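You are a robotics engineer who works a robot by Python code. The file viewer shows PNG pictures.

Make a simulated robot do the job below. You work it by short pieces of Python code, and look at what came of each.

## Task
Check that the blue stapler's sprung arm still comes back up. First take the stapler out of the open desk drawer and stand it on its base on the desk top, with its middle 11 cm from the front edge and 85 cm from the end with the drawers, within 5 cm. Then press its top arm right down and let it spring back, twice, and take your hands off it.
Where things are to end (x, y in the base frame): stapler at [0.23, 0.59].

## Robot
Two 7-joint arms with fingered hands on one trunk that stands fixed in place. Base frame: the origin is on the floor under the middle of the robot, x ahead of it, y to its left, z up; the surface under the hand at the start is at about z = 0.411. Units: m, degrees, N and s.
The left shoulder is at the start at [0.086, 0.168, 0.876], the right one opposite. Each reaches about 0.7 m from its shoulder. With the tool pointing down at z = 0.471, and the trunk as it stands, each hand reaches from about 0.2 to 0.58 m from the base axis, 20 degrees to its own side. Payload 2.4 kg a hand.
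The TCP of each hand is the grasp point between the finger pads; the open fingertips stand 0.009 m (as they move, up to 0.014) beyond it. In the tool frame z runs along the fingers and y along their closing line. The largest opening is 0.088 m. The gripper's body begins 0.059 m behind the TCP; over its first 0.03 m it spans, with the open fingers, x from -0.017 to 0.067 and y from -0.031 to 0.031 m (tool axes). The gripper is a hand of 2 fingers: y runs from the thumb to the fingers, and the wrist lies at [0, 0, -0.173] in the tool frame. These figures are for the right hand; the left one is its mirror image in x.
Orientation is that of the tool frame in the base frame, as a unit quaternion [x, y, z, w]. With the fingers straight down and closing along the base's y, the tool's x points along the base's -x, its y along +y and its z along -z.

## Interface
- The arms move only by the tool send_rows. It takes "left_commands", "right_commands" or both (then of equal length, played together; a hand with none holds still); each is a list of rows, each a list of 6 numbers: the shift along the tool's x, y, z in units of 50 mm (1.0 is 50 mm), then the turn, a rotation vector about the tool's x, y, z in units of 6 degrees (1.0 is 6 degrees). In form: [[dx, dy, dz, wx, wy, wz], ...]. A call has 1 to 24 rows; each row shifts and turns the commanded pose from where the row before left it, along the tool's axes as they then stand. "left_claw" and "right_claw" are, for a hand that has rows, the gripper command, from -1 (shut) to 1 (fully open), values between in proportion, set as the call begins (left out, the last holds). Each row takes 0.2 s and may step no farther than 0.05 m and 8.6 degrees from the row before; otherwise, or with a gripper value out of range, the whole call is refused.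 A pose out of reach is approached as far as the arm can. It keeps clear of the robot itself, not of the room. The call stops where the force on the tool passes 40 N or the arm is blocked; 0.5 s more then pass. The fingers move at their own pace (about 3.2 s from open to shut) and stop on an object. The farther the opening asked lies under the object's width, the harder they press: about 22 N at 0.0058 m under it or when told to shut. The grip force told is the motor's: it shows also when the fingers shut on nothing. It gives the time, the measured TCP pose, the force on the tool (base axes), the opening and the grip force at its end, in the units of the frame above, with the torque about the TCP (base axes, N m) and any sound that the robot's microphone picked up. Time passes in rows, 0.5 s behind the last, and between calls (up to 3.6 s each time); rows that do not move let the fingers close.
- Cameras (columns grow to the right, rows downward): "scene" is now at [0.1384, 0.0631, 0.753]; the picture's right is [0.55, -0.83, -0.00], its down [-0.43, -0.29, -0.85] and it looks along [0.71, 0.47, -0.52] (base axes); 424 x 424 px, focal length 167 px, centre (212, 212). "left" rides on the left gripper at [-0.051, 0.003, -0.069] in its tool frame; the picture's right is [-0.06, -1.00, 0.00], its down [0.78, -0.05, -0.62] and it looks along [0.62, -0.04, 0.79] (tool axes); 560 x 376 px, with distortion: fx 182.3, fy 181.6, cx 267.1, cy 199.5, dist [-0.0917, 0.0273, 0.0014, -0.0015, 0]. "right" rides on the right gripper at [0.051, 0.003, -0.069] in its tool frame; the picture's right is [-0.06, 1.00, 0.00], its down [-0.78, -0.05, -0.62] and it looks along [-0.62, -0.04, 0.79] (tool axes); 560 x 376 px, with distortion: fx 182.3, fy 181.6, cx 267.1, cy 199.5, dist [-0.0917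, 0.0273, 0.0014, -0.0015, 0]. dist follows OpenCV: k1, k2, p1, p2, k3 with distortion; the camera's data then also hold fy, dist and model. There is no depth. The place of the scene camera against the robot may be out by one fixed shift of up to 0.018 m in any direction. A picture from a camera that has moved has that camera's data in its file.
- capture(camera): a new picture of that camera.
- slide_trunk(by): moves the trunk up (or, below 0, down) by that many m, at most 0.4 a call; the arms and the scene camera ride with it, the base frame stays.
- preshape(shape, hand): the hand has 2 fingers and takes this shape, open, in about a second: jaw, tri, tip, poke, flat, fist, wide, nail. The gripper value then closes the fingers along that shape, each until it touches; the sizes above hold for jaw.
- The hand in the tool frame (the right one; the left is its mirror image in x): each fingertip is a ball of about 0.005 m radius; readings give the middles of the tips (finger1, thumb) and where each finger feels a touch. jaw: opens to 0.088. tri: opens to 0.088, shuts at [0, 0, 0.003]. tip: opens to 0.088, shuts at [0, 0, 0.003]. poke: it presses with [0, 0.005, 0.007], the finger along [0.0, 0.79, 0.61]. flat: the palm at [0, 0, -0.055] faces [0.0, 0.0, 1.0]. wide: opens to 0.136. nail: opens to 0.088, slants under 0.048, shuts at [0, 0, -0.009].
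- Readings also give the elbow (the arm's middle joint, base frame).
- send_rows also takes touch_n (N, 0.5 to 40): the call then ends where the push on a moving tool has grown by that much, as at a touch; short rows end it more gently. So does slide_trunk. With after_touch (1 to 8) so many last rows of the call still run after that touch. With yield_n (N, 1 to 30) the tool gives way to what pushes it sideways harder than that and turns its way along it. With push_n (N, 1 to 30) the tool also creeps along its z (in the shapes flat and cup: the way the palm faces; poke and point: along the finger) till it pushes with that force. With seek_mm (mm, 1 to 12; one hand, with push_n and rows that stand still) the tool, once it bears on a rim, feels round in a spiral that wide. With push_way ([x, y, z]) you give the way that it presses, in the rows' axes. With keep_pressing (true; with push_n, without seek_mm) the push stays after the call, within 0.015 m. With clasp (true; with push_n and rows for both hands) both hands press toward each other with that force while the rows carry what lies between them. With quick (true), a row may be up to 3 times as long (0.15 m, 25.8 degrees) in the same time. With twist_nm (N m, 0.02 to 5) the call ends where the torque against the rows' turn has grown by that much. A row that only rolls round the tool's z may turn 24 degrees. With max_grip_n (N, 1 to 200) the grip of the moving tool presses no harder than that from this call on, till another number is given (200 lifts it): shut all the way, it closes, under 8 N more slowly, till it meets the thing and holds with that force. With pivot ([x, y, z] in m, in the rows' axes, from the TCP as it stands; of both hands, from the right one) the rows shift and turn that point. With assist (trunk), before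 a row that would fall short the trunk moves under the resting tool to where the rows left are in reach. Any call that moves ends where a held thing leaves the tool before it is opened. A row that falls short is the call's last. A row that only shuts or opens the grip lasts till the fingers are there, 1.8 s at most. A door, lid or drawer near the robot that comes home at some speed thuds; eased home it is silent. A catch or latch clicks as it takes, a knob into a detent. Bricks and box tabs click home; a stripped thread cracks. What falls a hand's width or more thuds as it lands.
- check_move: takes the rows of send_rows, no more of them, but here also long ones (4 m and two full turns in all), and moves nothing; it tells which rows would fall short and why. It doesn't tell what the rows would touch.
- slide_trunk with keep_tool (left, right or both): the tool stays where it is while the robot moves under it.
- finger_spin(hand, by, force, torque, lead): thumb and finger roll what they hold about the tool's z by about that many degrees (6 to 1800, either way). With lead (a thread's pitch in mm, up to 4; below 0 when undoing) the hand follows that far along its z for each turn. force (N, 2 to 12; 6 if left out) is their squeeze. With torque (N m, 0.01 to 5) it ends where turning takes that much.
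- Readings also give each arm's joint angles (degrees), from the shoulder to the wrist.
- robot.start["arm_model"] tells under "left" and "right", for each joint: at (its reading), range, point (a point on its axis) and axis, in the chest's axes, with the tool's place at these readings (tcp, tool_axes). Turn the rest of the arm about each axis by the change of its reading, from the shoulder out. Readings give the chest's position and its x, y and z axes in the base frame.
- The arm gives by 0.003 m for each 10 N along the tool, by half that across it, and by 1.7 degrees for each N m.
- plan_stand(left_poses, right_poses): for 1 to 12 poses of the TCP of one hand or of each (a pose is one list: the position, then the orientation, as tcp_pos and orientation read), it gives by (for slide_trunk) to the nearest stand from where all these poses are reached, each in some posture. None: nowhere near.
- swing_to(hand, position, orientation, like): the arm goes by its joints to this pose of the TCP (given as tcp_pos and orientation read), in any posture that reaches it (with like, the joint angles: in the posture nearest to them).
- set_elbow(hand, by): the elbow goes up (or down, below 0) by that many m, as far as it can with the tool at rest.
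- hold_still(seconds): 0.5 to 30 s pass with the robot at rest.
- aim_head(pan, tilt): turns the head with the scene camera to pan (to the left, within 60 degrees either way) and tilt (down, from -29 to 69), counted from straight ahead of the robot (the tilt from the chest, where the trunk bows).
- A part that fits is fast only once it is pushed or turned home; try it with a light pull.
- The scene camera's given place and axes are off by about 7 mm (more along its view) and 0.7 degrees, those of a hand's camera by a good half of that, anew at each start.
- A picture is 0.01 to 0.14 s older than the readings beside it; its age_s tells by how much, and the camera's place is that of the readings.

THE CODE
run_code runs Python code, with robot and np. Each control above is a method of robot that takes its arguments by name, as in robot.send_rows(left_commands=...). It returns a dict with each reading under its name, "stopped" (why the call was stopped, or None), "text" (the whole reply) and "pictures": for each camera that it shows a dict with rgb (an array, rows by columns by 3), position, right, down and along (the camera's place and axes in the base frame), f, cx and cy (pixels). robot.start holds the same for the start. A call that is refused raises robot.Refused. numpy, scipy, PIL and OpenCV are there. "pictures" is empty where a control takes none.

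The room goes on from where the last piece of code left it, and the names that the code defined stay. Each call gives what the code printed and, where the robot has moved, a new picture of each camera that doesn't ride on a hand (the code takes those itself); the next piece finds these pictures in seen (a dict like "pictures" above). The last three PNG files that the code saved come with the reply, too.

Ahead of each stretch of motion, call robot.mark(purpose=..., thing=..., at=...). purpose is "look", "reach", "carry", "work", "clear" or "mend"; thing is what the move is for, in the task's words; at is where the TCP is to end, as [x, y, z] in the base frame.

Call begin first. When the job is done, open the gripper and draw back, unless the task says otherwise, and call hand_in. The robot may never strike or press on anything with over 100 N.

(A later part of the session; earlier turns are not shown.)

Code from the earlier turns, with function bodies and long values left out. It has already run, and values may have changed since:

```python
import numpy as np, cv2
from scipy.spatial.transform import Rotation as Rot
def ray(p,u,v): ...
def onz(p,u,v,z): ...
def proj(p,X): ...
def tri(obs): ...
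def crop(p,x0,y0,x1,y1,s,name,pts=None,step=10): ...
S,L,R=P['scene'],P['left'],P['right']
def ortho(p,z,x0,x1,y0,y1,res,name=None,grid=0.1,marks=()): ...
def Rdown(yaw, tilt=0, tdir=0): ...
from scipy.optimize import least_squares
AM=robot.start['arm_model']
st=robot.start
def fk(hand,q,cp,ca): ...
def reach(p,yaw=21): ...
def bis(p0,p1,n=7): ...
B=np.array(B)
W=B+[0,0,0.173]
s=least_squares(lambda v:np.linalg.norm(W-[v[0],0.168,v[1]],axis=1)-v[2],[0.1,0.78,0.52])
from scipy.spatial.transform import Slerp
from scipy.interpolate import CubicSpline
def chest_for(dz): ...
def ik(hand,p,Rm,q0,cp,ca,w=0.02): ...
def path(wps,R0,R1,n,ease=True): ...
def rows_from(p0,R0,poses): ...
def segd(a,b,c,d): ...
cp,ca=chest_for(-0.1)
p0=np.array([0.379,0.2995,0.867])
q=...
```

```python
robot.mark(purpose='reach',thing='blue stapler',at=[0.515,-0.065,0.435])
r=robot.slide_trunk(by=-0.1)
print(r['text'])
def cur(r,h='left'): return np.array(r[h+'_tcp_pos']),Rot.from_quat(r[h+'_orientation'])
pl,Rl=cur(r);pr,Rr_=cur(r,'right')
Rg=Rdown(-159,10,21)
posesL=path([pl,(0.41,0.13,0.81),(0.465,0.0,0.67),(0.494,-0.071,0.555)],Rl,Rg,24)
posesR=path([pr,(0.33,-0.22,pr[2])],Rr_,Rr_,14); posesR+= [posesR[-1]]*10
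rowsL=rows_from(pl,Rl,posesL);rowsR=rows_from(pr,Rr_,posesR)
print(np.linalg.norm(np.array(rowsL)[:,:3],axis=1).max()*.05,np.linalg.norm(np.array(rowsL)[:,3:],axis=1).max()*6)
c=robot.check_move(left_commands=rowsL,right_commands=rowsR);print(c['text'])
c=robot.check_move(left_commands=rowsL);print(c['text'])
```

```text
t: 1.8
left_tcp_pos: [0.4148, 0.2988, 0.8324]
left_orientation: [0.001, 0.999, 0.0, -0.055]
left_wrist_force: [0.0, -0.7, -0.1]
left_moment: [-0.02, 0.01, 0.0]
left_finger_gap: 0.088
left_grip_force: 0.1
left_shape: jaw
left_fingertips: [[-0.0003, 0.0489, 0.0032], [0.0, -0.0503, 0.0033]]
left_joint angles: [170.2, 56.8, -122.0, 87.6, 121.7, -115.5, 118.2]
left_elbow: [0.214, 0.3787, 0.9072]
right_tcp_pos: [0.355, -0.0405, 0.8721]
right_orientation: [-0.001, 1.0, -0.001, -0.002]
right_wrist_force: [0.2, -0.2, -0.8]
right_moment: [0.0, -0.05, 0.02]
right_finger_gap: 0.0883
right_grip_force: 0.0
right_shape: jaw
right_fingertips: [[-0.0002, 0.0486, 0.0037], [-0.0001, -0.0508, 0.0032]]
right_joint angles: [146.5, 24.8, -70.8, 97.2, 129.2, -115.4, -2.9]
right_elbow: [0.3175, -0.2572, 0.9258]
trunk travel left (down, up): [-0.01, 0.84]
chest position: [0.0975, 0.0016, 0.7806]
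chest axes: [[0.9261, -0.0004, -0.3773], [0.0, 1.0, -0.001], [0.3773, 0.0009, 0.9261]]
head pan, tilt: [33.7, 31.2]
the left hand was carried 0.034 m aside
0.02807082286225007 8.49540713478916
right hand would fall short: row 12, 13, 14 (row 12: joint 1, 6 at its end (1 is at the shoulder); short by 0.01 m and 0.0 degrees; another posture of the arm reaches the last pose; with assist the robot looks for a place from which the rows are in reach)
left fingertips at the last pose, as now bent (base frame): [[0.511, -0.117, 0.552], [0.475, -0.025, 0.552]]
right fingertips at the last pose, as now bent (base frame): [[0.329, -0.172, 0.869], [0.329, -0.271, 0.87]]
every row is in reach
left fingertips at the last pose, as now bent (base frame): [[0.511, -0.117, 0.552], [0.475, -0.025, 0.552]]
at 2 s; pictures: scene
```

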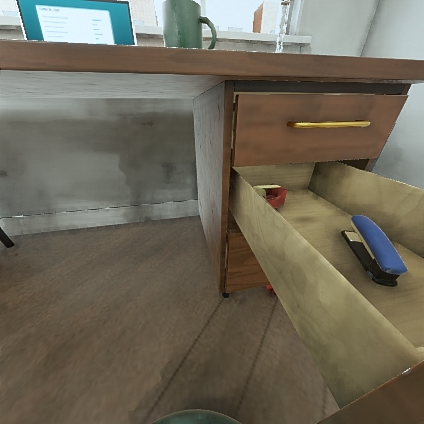

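```python
P1={c:robot.capture(camera=c)['pictures'][c] for c in ['scene','left','right']}
posesR=path([pr,(0.36,-0.21,0.855)],Rr_,Rr_,14); posesR+= [posesR[-1]]*10
rowsR=rows_from(pr,Rr_,posesR)
c=robot.check_move(left_commands=rowsL,right_commands=rowsR);print(c['text'])
if c['text'].startswith('every row'):
    r=robot.send_rows(left_commands=rowsL,right_commands=rowsR,left_claw=0.55)
    print(r['text'])
    P2={c:robot.capture(camera=c)['pictures'][c] for c in ['scene','left','right']}
    crop(P2['left'],0,0,560,376,2,'a.png',step=40)
    crop(P2['scene'],300,150,424,310,7,'b.png')
    crop(P2['right'],0,0,560,376,2,'c.png',step=40)
```

```text
every row is in reach
left fingertips at the last pose, as now bent (base frame): [[0.511, -0.117, 0.552], [0.475, -0.025, 0.552]]
right fingertips at the last pose, as now bent (base frame): [[0.359, -0.162, 0.852], [0.359, -0.261, 0.853]]
t: 7.6
left_tcp_pos: [0.4939, -0.071, 0.5557]
left_orientation: [0.979, 0.184, 0.084, -0.016]
left_wrist_force: [0.1, -1.1, 0.1]
left_moment: [-0.02, -0.03, -0.01]
left_finger_gap: 0.0664
left_grip_force: 0.0
left_shape: jaw
left_fingertips: [[0.0, 0.0387, 0.0031], [0.0008, -0.0396, 0.0022]]
left_joint angles: [118.7, 1.1, -108.4, 80.9, 89.6, -74.8, 11.3]
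left_elbow: [0.3821, 0.1461, 0.7943]
right_tcp_pos: [0.3594, -0.211, 0.8559]
right_orientation: [-0.001, 1.0, 0.0, -0.002]
right_wrist_force: [0.2, 0.9, 0.7]
right_moment: [0.0, 0.02, 0.01]
right_finger_gap: 0.0883
right_grip_force: 0.0
right_shape: jaw
right_fingertips: [[-0.0002, 0.0486, 0.0037], [-0.0001, -0.0508, 0.0032]]
right_joint angles: [165.3, 56.9, -98.6, 106.1, 129.9, -115.7, -33.7]
right_elbow: [0.218, -0.3792, 0.906]
left joints allow a turn about the tool's z of: [180.0, -160.0]
right joints allow a turn about the tool's z of: [200.0, -130.0]
trunk travel left (down, up): [-0.01, 0.84]
chest position: [0.0981, -0.0002, 0.7805]
chest axes: [[0.9258, 0.0005, -0.3779], [0.0, 1.0, 0.0013], [0.3779, -0.0012, 0.9258]]
head pan, tilt: [33.7, 31.2]
at 8 s; pictures: scene, a.png, b.png, c.png
```

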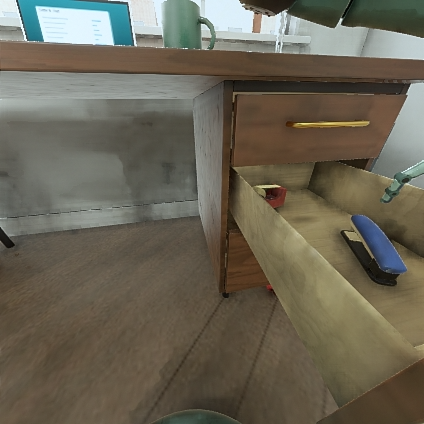

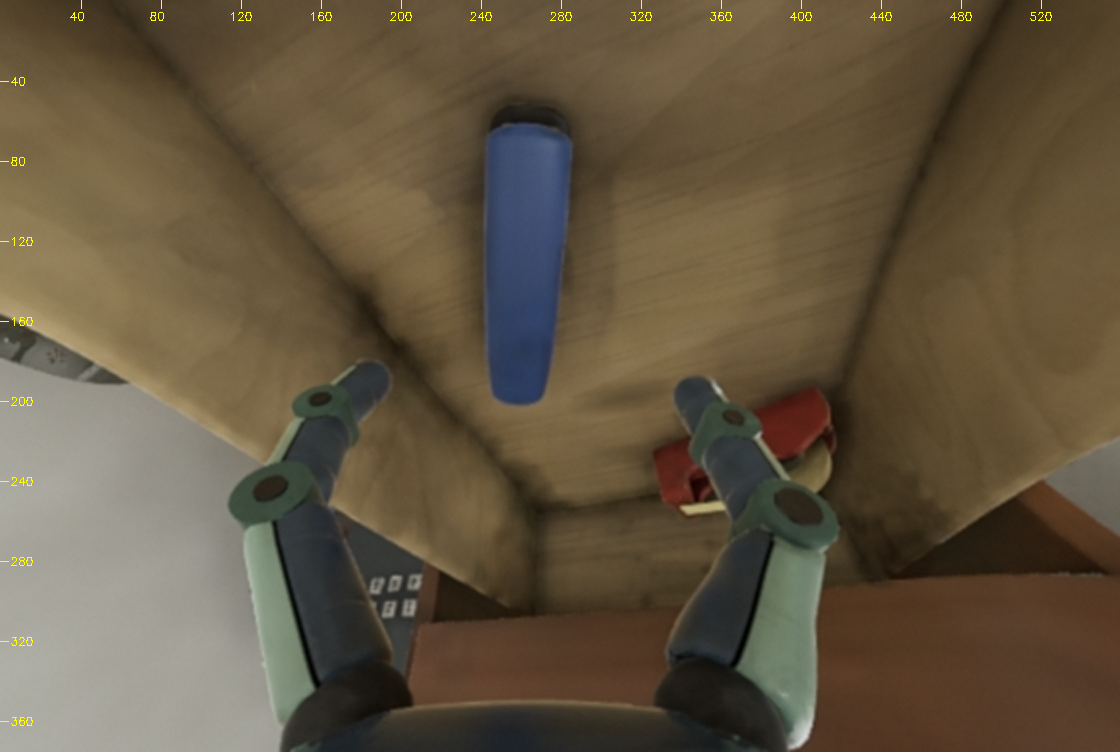

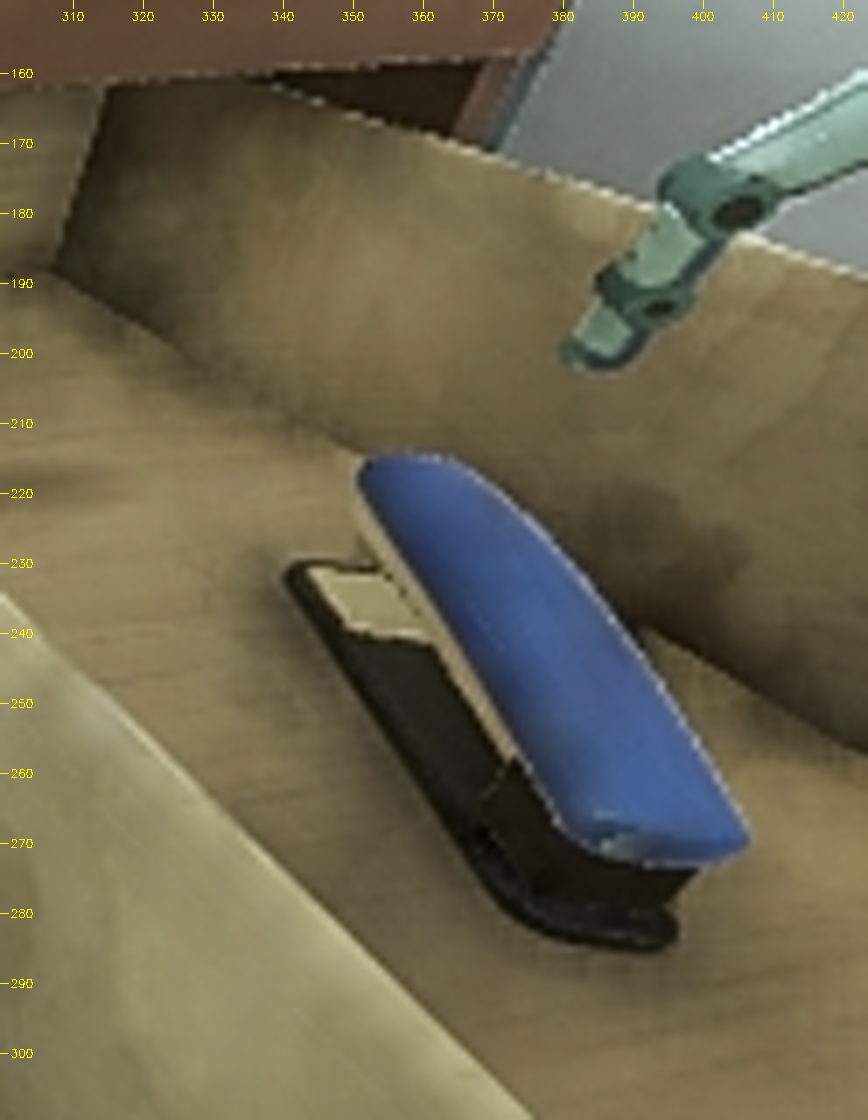

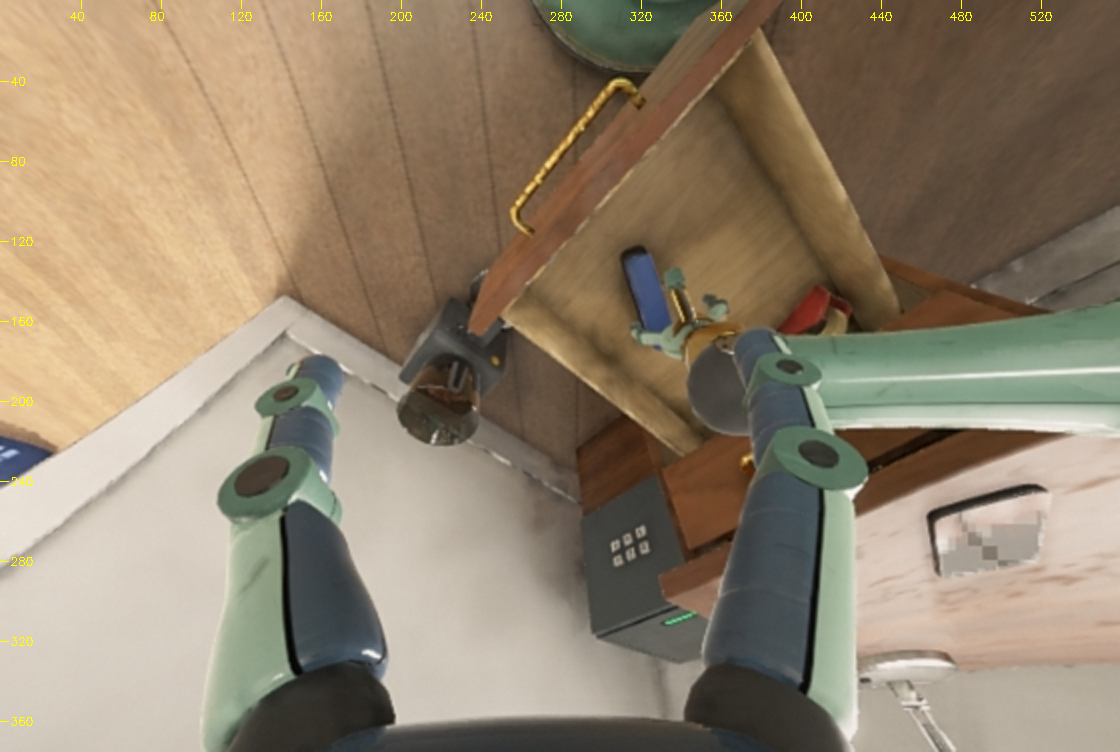

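```python
pl,Rl=cur(r)
tips=np.array([pl+Rl.apply(t) for t in r['left_fingertips']])
L2,S2,R2=P2['left'],P2['scene'],P2['right']
print(tips,proj(L2,tips),proj(S2,tips),proj(R2,tips))
crop(L2,160,35,380,225,5,'a.png',pts=proj(L2,tips))
print('rear', tri([(L2,264,61),(R,255,120.5),(L,409,65.5)]))
print('nose', tri([(L2,258.5,201.5),(R,271.5,160.5)]))
print('nose', tri([(L2,258.5,201.5),(R,271.5,160.5),(S,340,245.5),(S2,357,214.5)]))
print('base rear',onz(L2,264,51,0.411))
ortho(L2,0.45,0.42,0.62,-0.16,0.04,0.00025,'b.png',grid=0.02)
crop(P1['left'],280,0,560,120,4,'c.png',step=20)
```

```text
[[ 0.5084 -0.1069  0.5526]
 [ 0.4806 -0.0337  0.5537]] [[188.0565 187.5998]
 [345.4289 198.1053]] [[458.2963 196.7038]
 [392.1499 191.0163]] [[316.8567 165.8291]
 [351.013  153.4635]]
rear (array([ 0.4597, -0.0884,  0.44  ]), [array([ 2.9, -5.5]), array([-0.3,  1.5]), array([-0.4, -0.1])])
nose (array([ 0.5791, -0.0422,  0.4806]), [array([ 0.9, -0.3]), array([-0.2,  0.2])])
nose (array([ 0.5962, -0.0359,  0.4538]), [array([ 1. , -6.5]), array([1.7, 1.1]), array([ 1.7, -0.7]), array([ 1.3, -0.5])])
base rear [ 0.4616 -0.0908  0.411 ]
at 8 s; pictures: a.png, b.png, c.png
```

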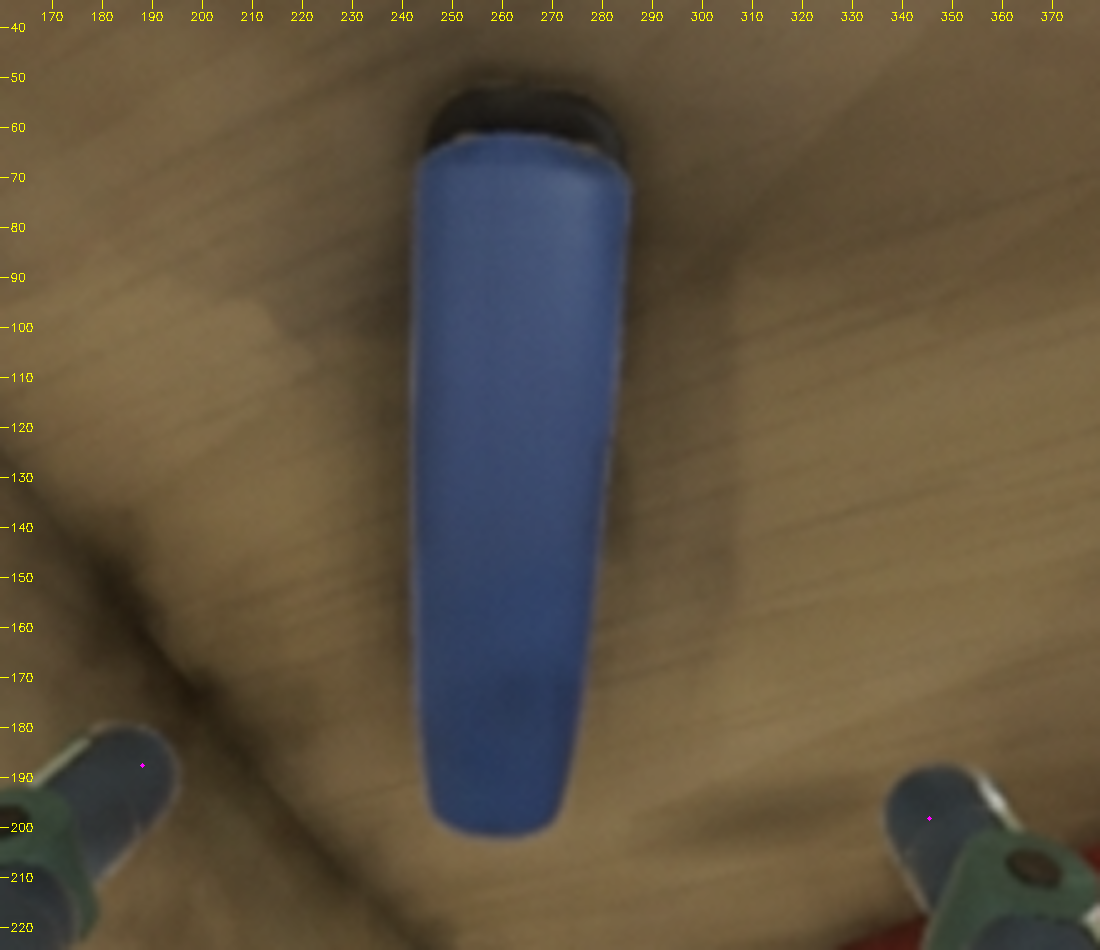

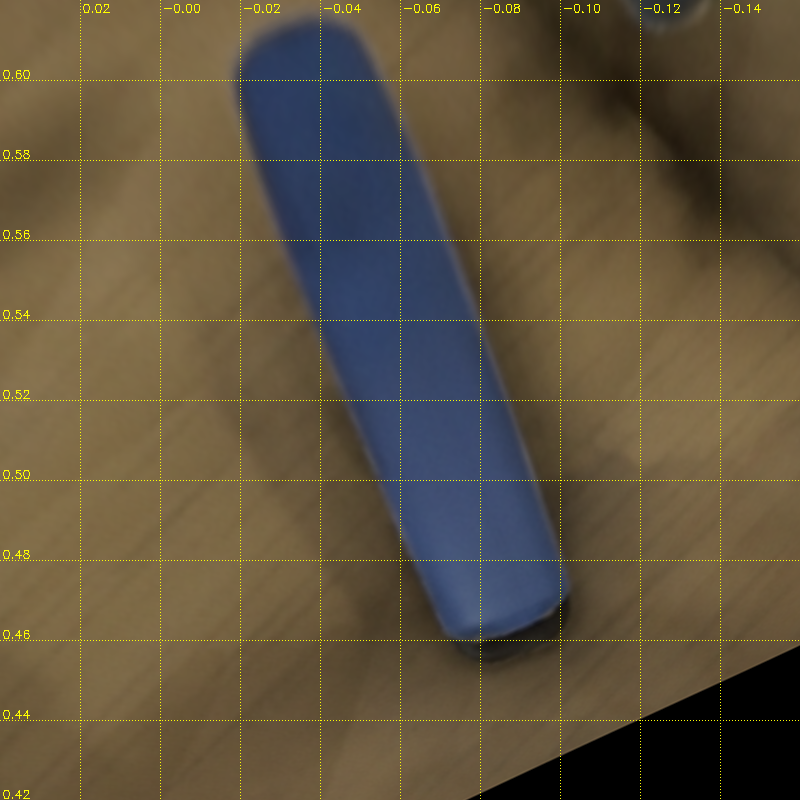

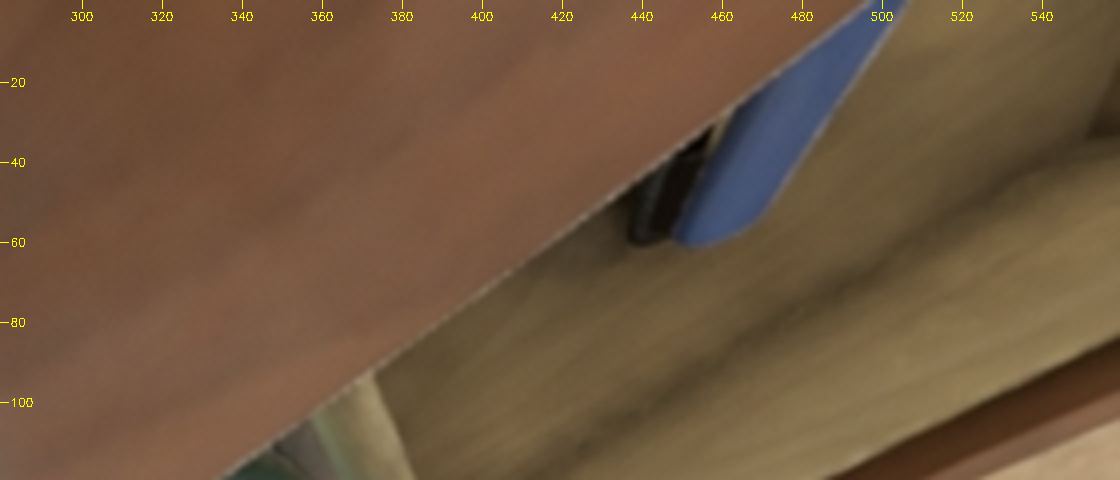

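```python
def corr(p,x):
    A=np.stack([p['right'],p['down'],p['along']],1)
    q=dict(p);q['position']=p['position']+A@x[:3]
    B=A@Rot.from_rotvec(x[3:6]).as_matrix()
    q['right'],q['down'],q['along']=B.T
    return q
crop(S2,220,40,424,200,6,'a.png')
crop(S2,340,300,424,424,6,'b.png')
crop(R2,220,0,460,240,5,'c.png',pts=proj(R2,tips),step=20)
print({k:v for k,v in S2.items() if k!='rgb'})
```

```text
{'position': array([0.1444, 0.0615, 0.6567]), 'right': array([ 0.5548, -0.832 , -0.0038]), 'down': array([-0.4348, -0.286 , -0.8539]), 'along': array([ 0.7093,  0.4754, -0.5204]), 'f': 167.1, 'cx': 212.0, 'cy': 212.0, 'age_s': 0.022}
at 8 s; pictures: a.png, b.png, c.png
```

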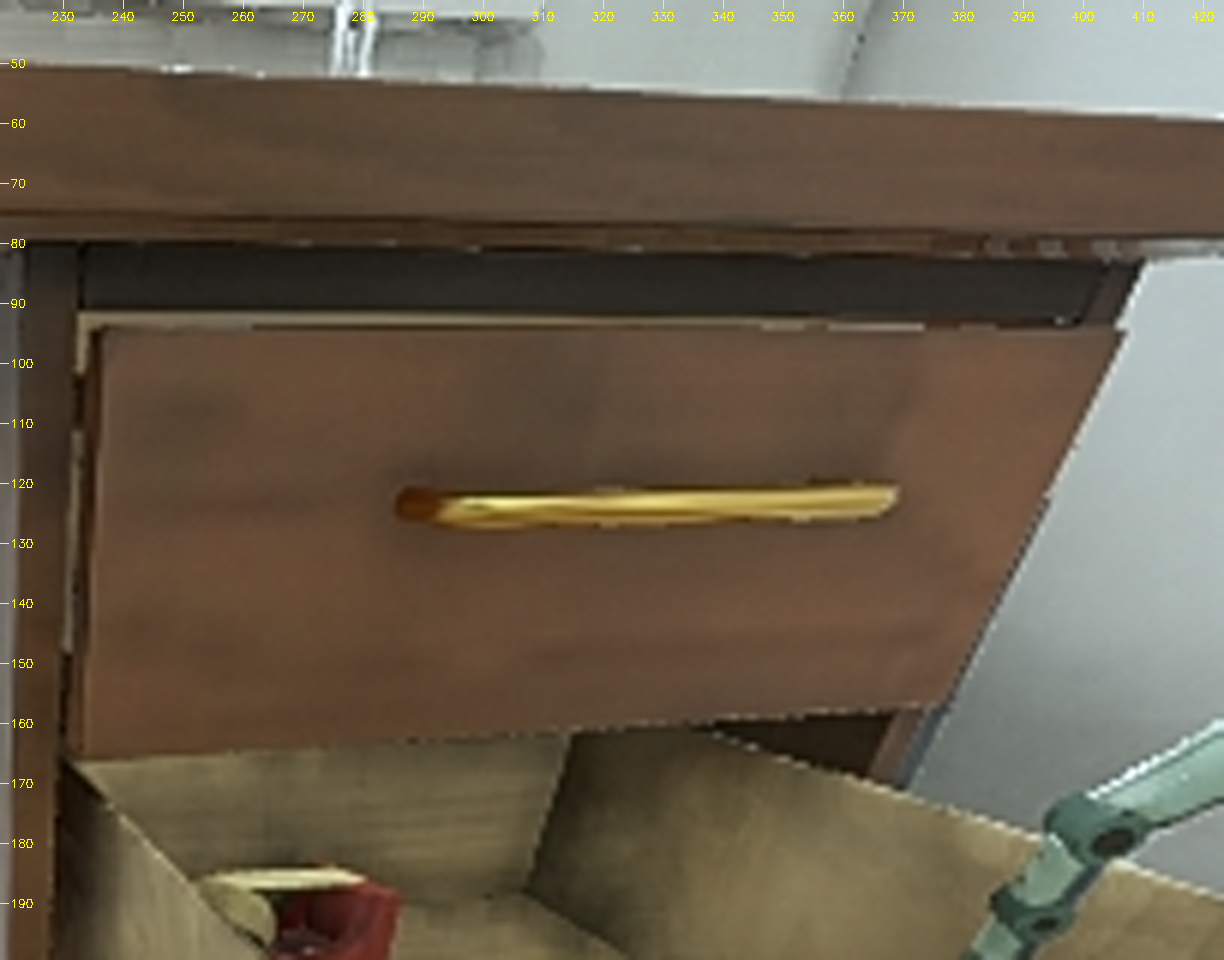

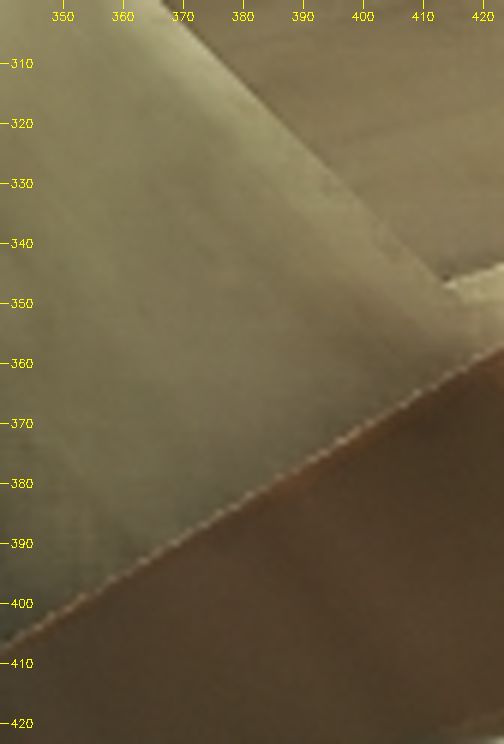

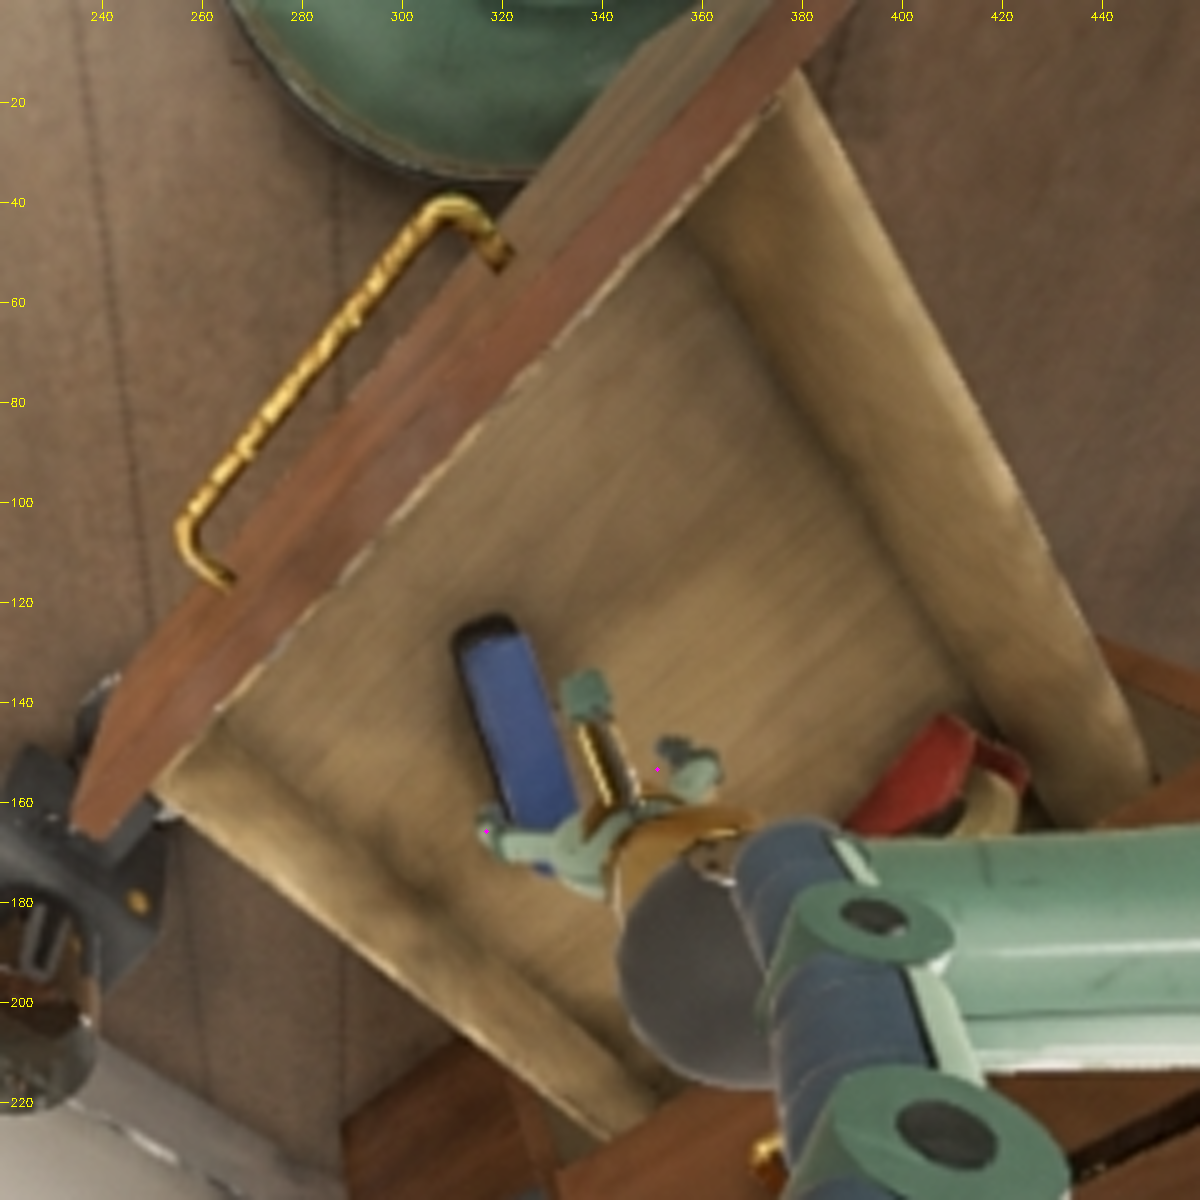

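```python
cams={'S':(S,0),'S2':(S2,0),'L':(L,1),'L1':(P1['left'],1),'L2':(L2,1),'R':(R,2),'R2':(R2,2)}
feats={
'blue_rear':[('S',367,304),('S2',395,273),('R',255,120),('L',409,66),('L2',264,61),('R2',318.5,127),('L1',458,60)],
'base_rear':[('S',360,312.5),('S2',385,284.5),('R',254.5,117.5),('L2',264.5,51.5),('R2',316.5,123)],
'nose':[('S',341,245.3),('S2',358,214.5),('R',271.5,160.5),('L2',258.5,202)],
'base_fl':[('S',326.5,258.5),('S2',340,231.5),('R',277,153)],
'dr_in':[('S',354,383),('S2',413.5,347),('R',269,44),('L',375,139),('R2',376.5,22)],
'desk_c':[('S',419.5,119),('R',260,259)],
'h_l':[('S',286,174),('S2',296,124.5),('R',339,168)],
'h_r':[('S',348,170),('S2',368,122),('R',292.5,203.5),('R2',372,230)],
'f_br':[('S',360,191),('S2',377.5,156.5),('R',273.5,208.5),('R2',331,234)],
'f_bl':[('S',234,203.5),('S2',233.5,165.5),('R',367.5,133.5)],
'back_c':[('S',302,209.5),('S2',307,188),('L2',268,255)],
}
known=[('S2',tips[1],383.5,199.5),('L2',tips[0],185.5,189.5),('L2',tips[1],347,197.5),('R2',tips[1],354,150.5)]
names=list(feats)
X0=np.array([tri([(cams[c][0],u,v) for c,u,v in feats[n]])[0] for n in names])
def res(x):
    cc={k:corr(p,x[6*i:6*i+6]) for k,(p,i) in cams.items()}
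    X=x[18:].reshape(-1,3);o=[]
    for n,Xn in zip(names,X):
        for c,u,v in feats[n]: o+=list(proj(cc[c],Xn)[0]-[u,v])
    for c,Xn,u,v in known: o+=list(proj(cc[c],Xn)[0]-[u,v])
    sig=np.r_[[.012]*3,[.012]*3,[.004]*3,[.007]*3,[.004]*3,[.007]*3]
    return np.r_[o,x[:18]/sig]
s=least_squares(res,np.r_[np.zeros(18),X0.ravel()],loss='soft_l1')
CX=s.x[:18].reshape(3,6);print(CX,np.abs(s.fun).max(),s.fun.std())
F=dict(zip(names,s.x[18:].reshape(-1,3)))
for n in names: print(n,F[n])
ax=F['nose']-F['blue_rear'];ax[2]=0;ax/=np.linalg.norm(ax);lat=np.array([-ax[1],ax[0],0]);print(np.degrees(np.arctan2(ax[1],ax[0])))
S2c=corr(S2,CX[0]);L2c=corr(L2,CX[1])
def onside(p,u,v,off):
    o,d=ray(p,u,v);t=(off-(o-F['base_rear'])@lat)/(d@lat);X=o+t*d;return round((X-F['base_rear'])@ax,4),round(X[2],4)
for nm,u,v,off in [('base fl',340,231.5,.017),('base low',355,254,.017),('base low',369,275,.017),('cap low f',351,220,.016),('cap low',362,239,.017),('cap low',374,258,.017),('cap low r',381,269,.017),('mag low',361,242,.012),('cheek top f',372.5,258,.015),('cheek low f',368.5,266,.015),('top',377,225,-.008),('top',388,238,-.01),('top',399,255,-.012)]:
    print(nm,onside(S2c,u,v,off))
for v,ul,ur,z in [(70,243,285.5,.447),(110,241.5,282.5,.452),(150,242,279,.457),(190,244.5,273,.462)]:
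    a=onz(L2c,ul,v-1,z);b=onz(L2c,ur,v+1,z);print((a+b)/2,np.linalg.norm(a-b))
```

```text
[[ 0.0108 -0.0155 -0.0019 -0.007  -0.0007  0.0054]
 [-0.0002 -0.0003  0.0017  0.0024  0.0047  0.0047]
 [-0.0009  0.0015  0.0113 -0.0052 -0.0031  0.0059]] 4.443720787728381 0.7890046762645864
blue_rear [ 0.4624 -0.0884  0.4466]
base_rear [ 0.4608 -0.0888  0.4169]
nose [ 0.5899 -0.0386  0.4707]
base_fl [ 0.5893 -0.0235  0.4165]
dr_in [ 0.272  -0.0313  0.5305]
desk_c [ 0.7493 -0.0894  0.7447]
h_l [0.5345 0.1196 0.6442]
h_r [0.6356 0.007  0.6459]
f_br [ 0.7312 -0.0492  0.5676]
f_bl [0.4795 0.2138 0.5666]
back_c [0.8153 0.0791 0.4212]
21.3376480972494
base fl (np.float64(0.1388), np.float64(0.4197))
base low (np.float64(0.0662), np.float64(0.4185))
base low (np.float64(0.0156), np.float64(0.4176))
cap low f (np.float64(0.1248), np.float64(0.4624))
cap low (np.float64(0.0707), np.float64(0.4542))
cap low (np.float64(0.0268), np.float64(0.4485))
cap low r (np.float64(0.0053), np.float64(0.4458))
mag low (np.float64(0.0756), np.float64(0.4432))
cheek top f (np.float64(0.0315), np.float64(0.4441))
cheek low f (np.float64(0.0288), np.float64(0.4264))
top (np.float64(0.0902), np.float64(0.4773))
top (np.float64(0.0577), np.float64(0.4724))
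top (np.float64(0.026), np.float64(0.4628))
[ 0.4683 -0.0856  0.447 ] 0.03323904961169344
[ 0.4962 -0.0752  0.452 ] 0.035651041131568056
[ 0.5311 -0.0613  0.457 ] 0.036690744711412905
[ 0.579  -0.0428  0.462 ] 0.03351787279080198
at 8 s; pictures: none, as the robot has not moved
```

```python
Rg=Rdown(-158.7,10,21.3)
G=np.array([0.5234,-0.0644,0.452])
robot.mark(purpose='reach',thing='blue stapler',at=[float(v) for v in G])
pl,Rl=cur(r)
rows=rows_from(pl,Rl,path([pl,G],Rl,Rg,7))
c=robot.check_move(left_commands=rows);print(c['text'])
def brief(r):
    print('\n'.join(l for l in r['text'].split('\n') if not l.startswith(('right','chest','head','trunk'))));print('stopped',r['stopped'])
if c['text'].startswith('every row'):
    r=robot.send_rows(left_commands=rows,left_claw=0.3);brief(r)
    P3={c:robot.capture(camera=c)['pictures'][c] for c in ['scene','left']}
    if r['stopped'] is None and np.linalg.norm(r['left_wrist_force'])<3:
        r=robot.send_rows(left_commands=[[0]*6],left_claw=-1);brief(r)
    P4={c:robot.capture(camera=c)['pictures'][c] for c in ['scene','left']}
    crop(P3['left'],0,0,560,376,2,'a.png',step=40)
    crop(P4['left'],0,0,560,376,2,'b.png',step=40)
    crop(P4['scene'],300,150,424,310,7,'c.png')
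```

```text
every row is in reach
left fingertips at the last pose, as now bent (base frame): [[0.537, -0.101, 0.449], [0.509, -0.029, 0.449]]
t: 9.5
left_tcp_pos: [0.522, -0.0642, 0.4505]
left_orientation: [0.979, 0.184, 0.086, -0.018]
left_wrist_force: [-0.1, -0.1, 0.3]
left_moment: [-0.01, -0.01, 0.0]
left_finger_gap: 0.0553
left_grip_force: 0.1
left_shape: jaw
left_fingertips: [[0.0001, 0.0332, 0.0031], [-0.0007, -0.034, 0.0033]]
left_joint angles: [104.6, -4.4, -115.3, 61.8, 83.8, -64.9, 2.9]
left_elbow: [0.3786, 0.1223, 0.7257]
left joints allow a turn about the tool's z of: [170.0, -170.0]
stopped None
t: 11.6
left_tcp_pos: [0.5239, -0.0647, 0.4521]
left_orientation: [0.979, 0.184, 0.089, -0.019]
left_wrist_force: [-0.5, -0.6, -0.7]
left_mean force: [-0.02, -0.04, 0.03]
left_moment: [0.0, -0.02, 0.01]
left_finger_gap: 0.0224
left_grip_force: 22.1
left_shape: jaw
left_fingertips: [[-0.0001, 0.0131, 0.0007], [0.0, -0.0115, -0.0002]]
left_touch: [[-0.0002, 0.0126, -0.0014], [0.0002, -0.0107, -0.0028]]
left_joint angles: [104.6, -4.4, -115.3, 61.8, 83.7, -64.9, 3.0]
left_elbow: [0.3786, 0.1223, 0.7257]
left joints allow a turn about the tool's z of: [170.0, -170.0]
stopped None
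at 12 s; pictures: scene, a.png, b.png, c.png
```

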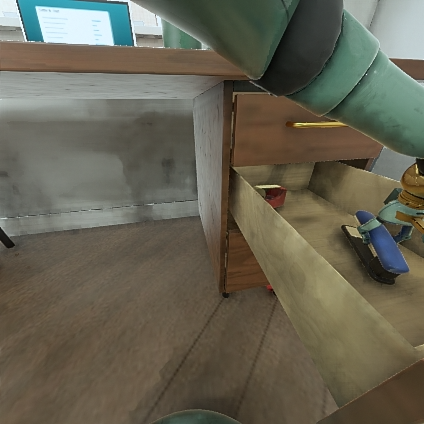

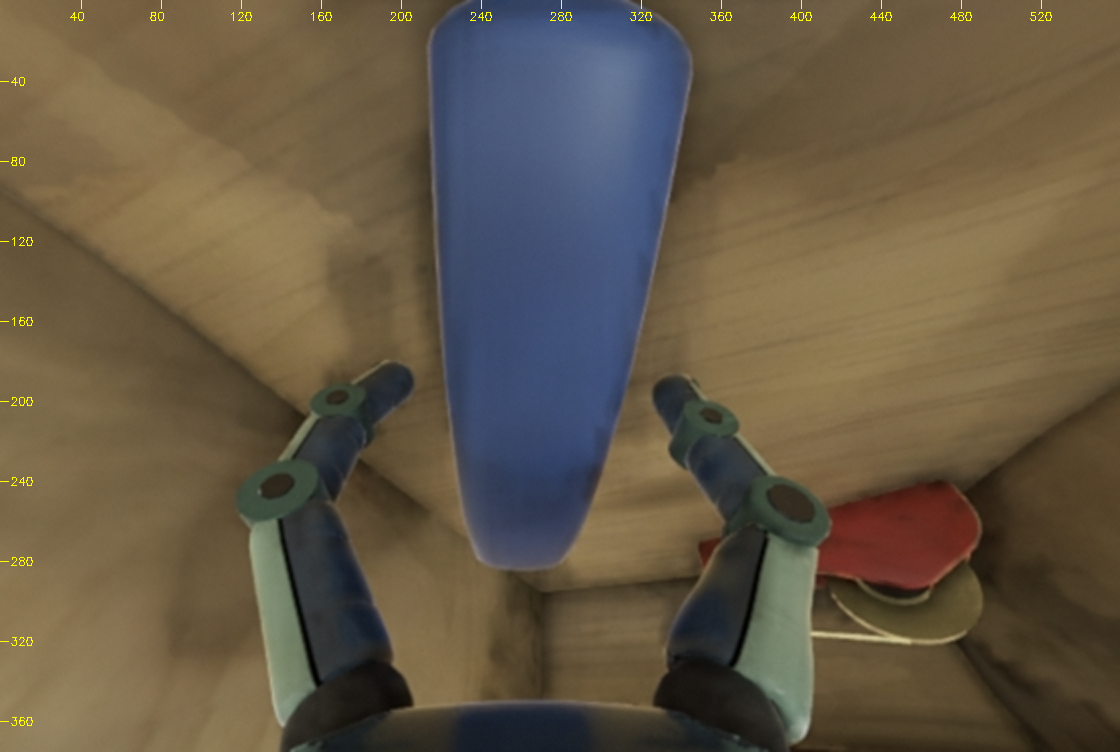

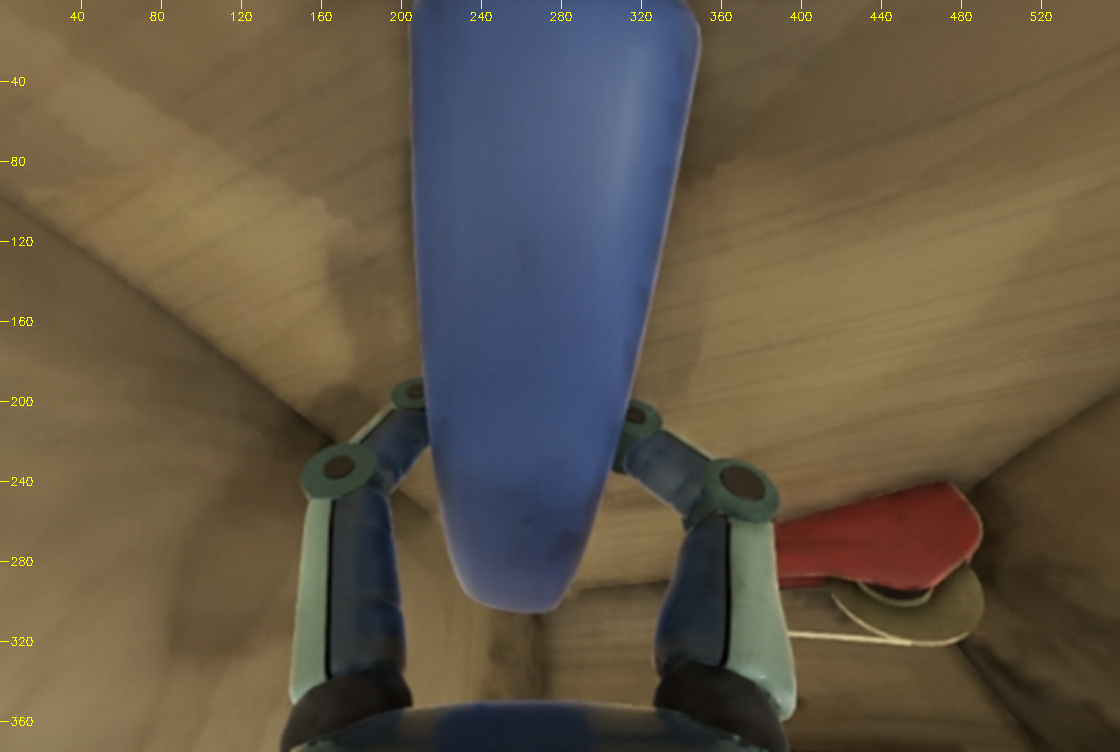

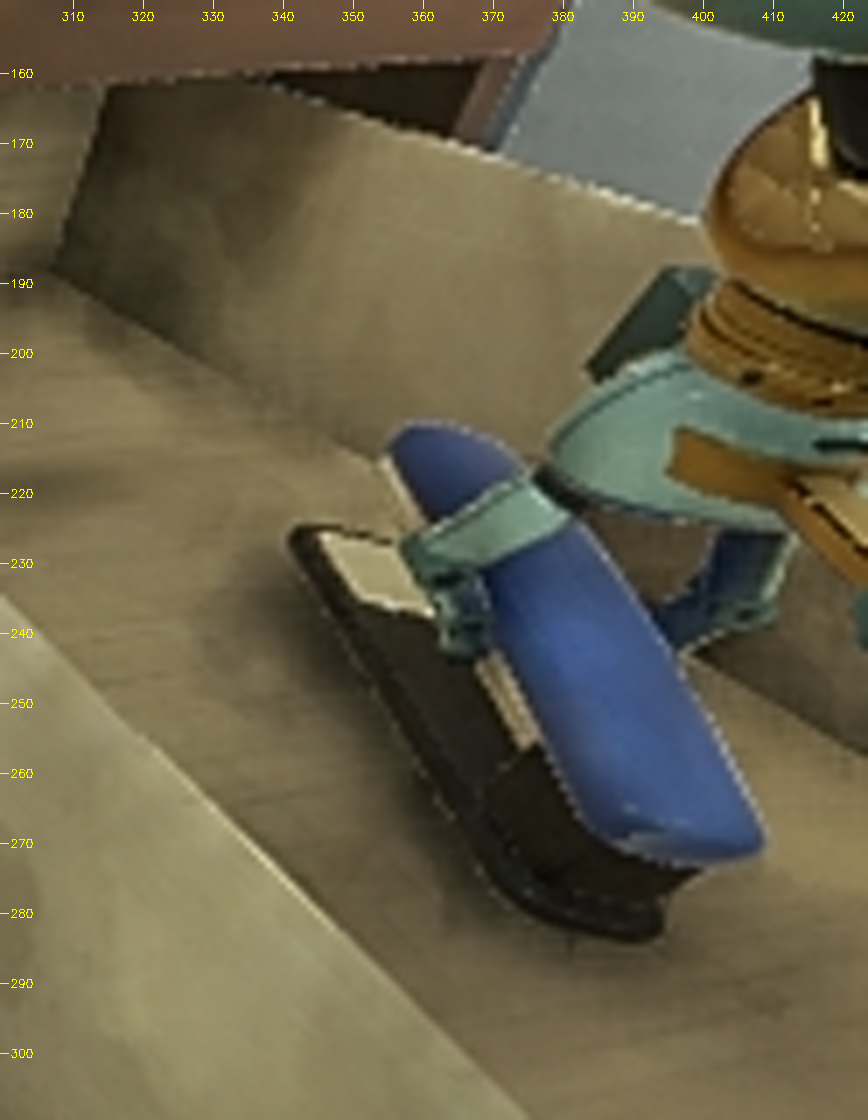

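```python
robot.mark(purpose='carry',thing='blue stapler',at=[0.23,0.59,0.775])
pl,Rl=cur(r)
rows=rows_from(G,Rg,path([G,G+[-0.004,0.002,0.05]],Rg,Rg,4))
r=robot.send_rows(left_commands=rows);brief(r)
cmdp=G+[-0.004,0.002,0.05]
P5={c:robot.capture(camera=c)['pictures'][c] for c in ['scene','left','right']}
crop(P5['left'],0,0,560,376,2,'a.png',step=40)
crop(P5['scene'],300,130,424,290,7,'b.png')
crop(P5['right'],280,90,400,210,7,'c.png')
```

```text
t: 12.8
left_tcp_pos: [0.5184, -0.0625, 0.5006]
left_orientation: [0.979, 0.184, 0.087, -0.018]
left_wrist_force: [0.7, -0.4, -2.7]
left_moment: [-0.02, -0.02, -0.02]
left_finger_gap: 0.0224
left_grip_force: 22.2
left_shape: jaw
left_fingertips: [[-0.0001, 0.0131, 0.0007], [0.0, -0.0115, -0.0002]]
left_touch: [[0.0001, 0.0131, -0.0011], [-0.0008, -0.0108, -0.0035]]
left_joint angles: [111.0, -0.8, -111.5, 70.6, 85.4, -70.2, 5.6]
left_elbow: [0.3825, 0.1377, 0.7615]
left joints allow a turn about the tool's z of: [170.0, -170.0]
stopped None
at 13 s; pictures: scene, a.png, b.png, c.png
```

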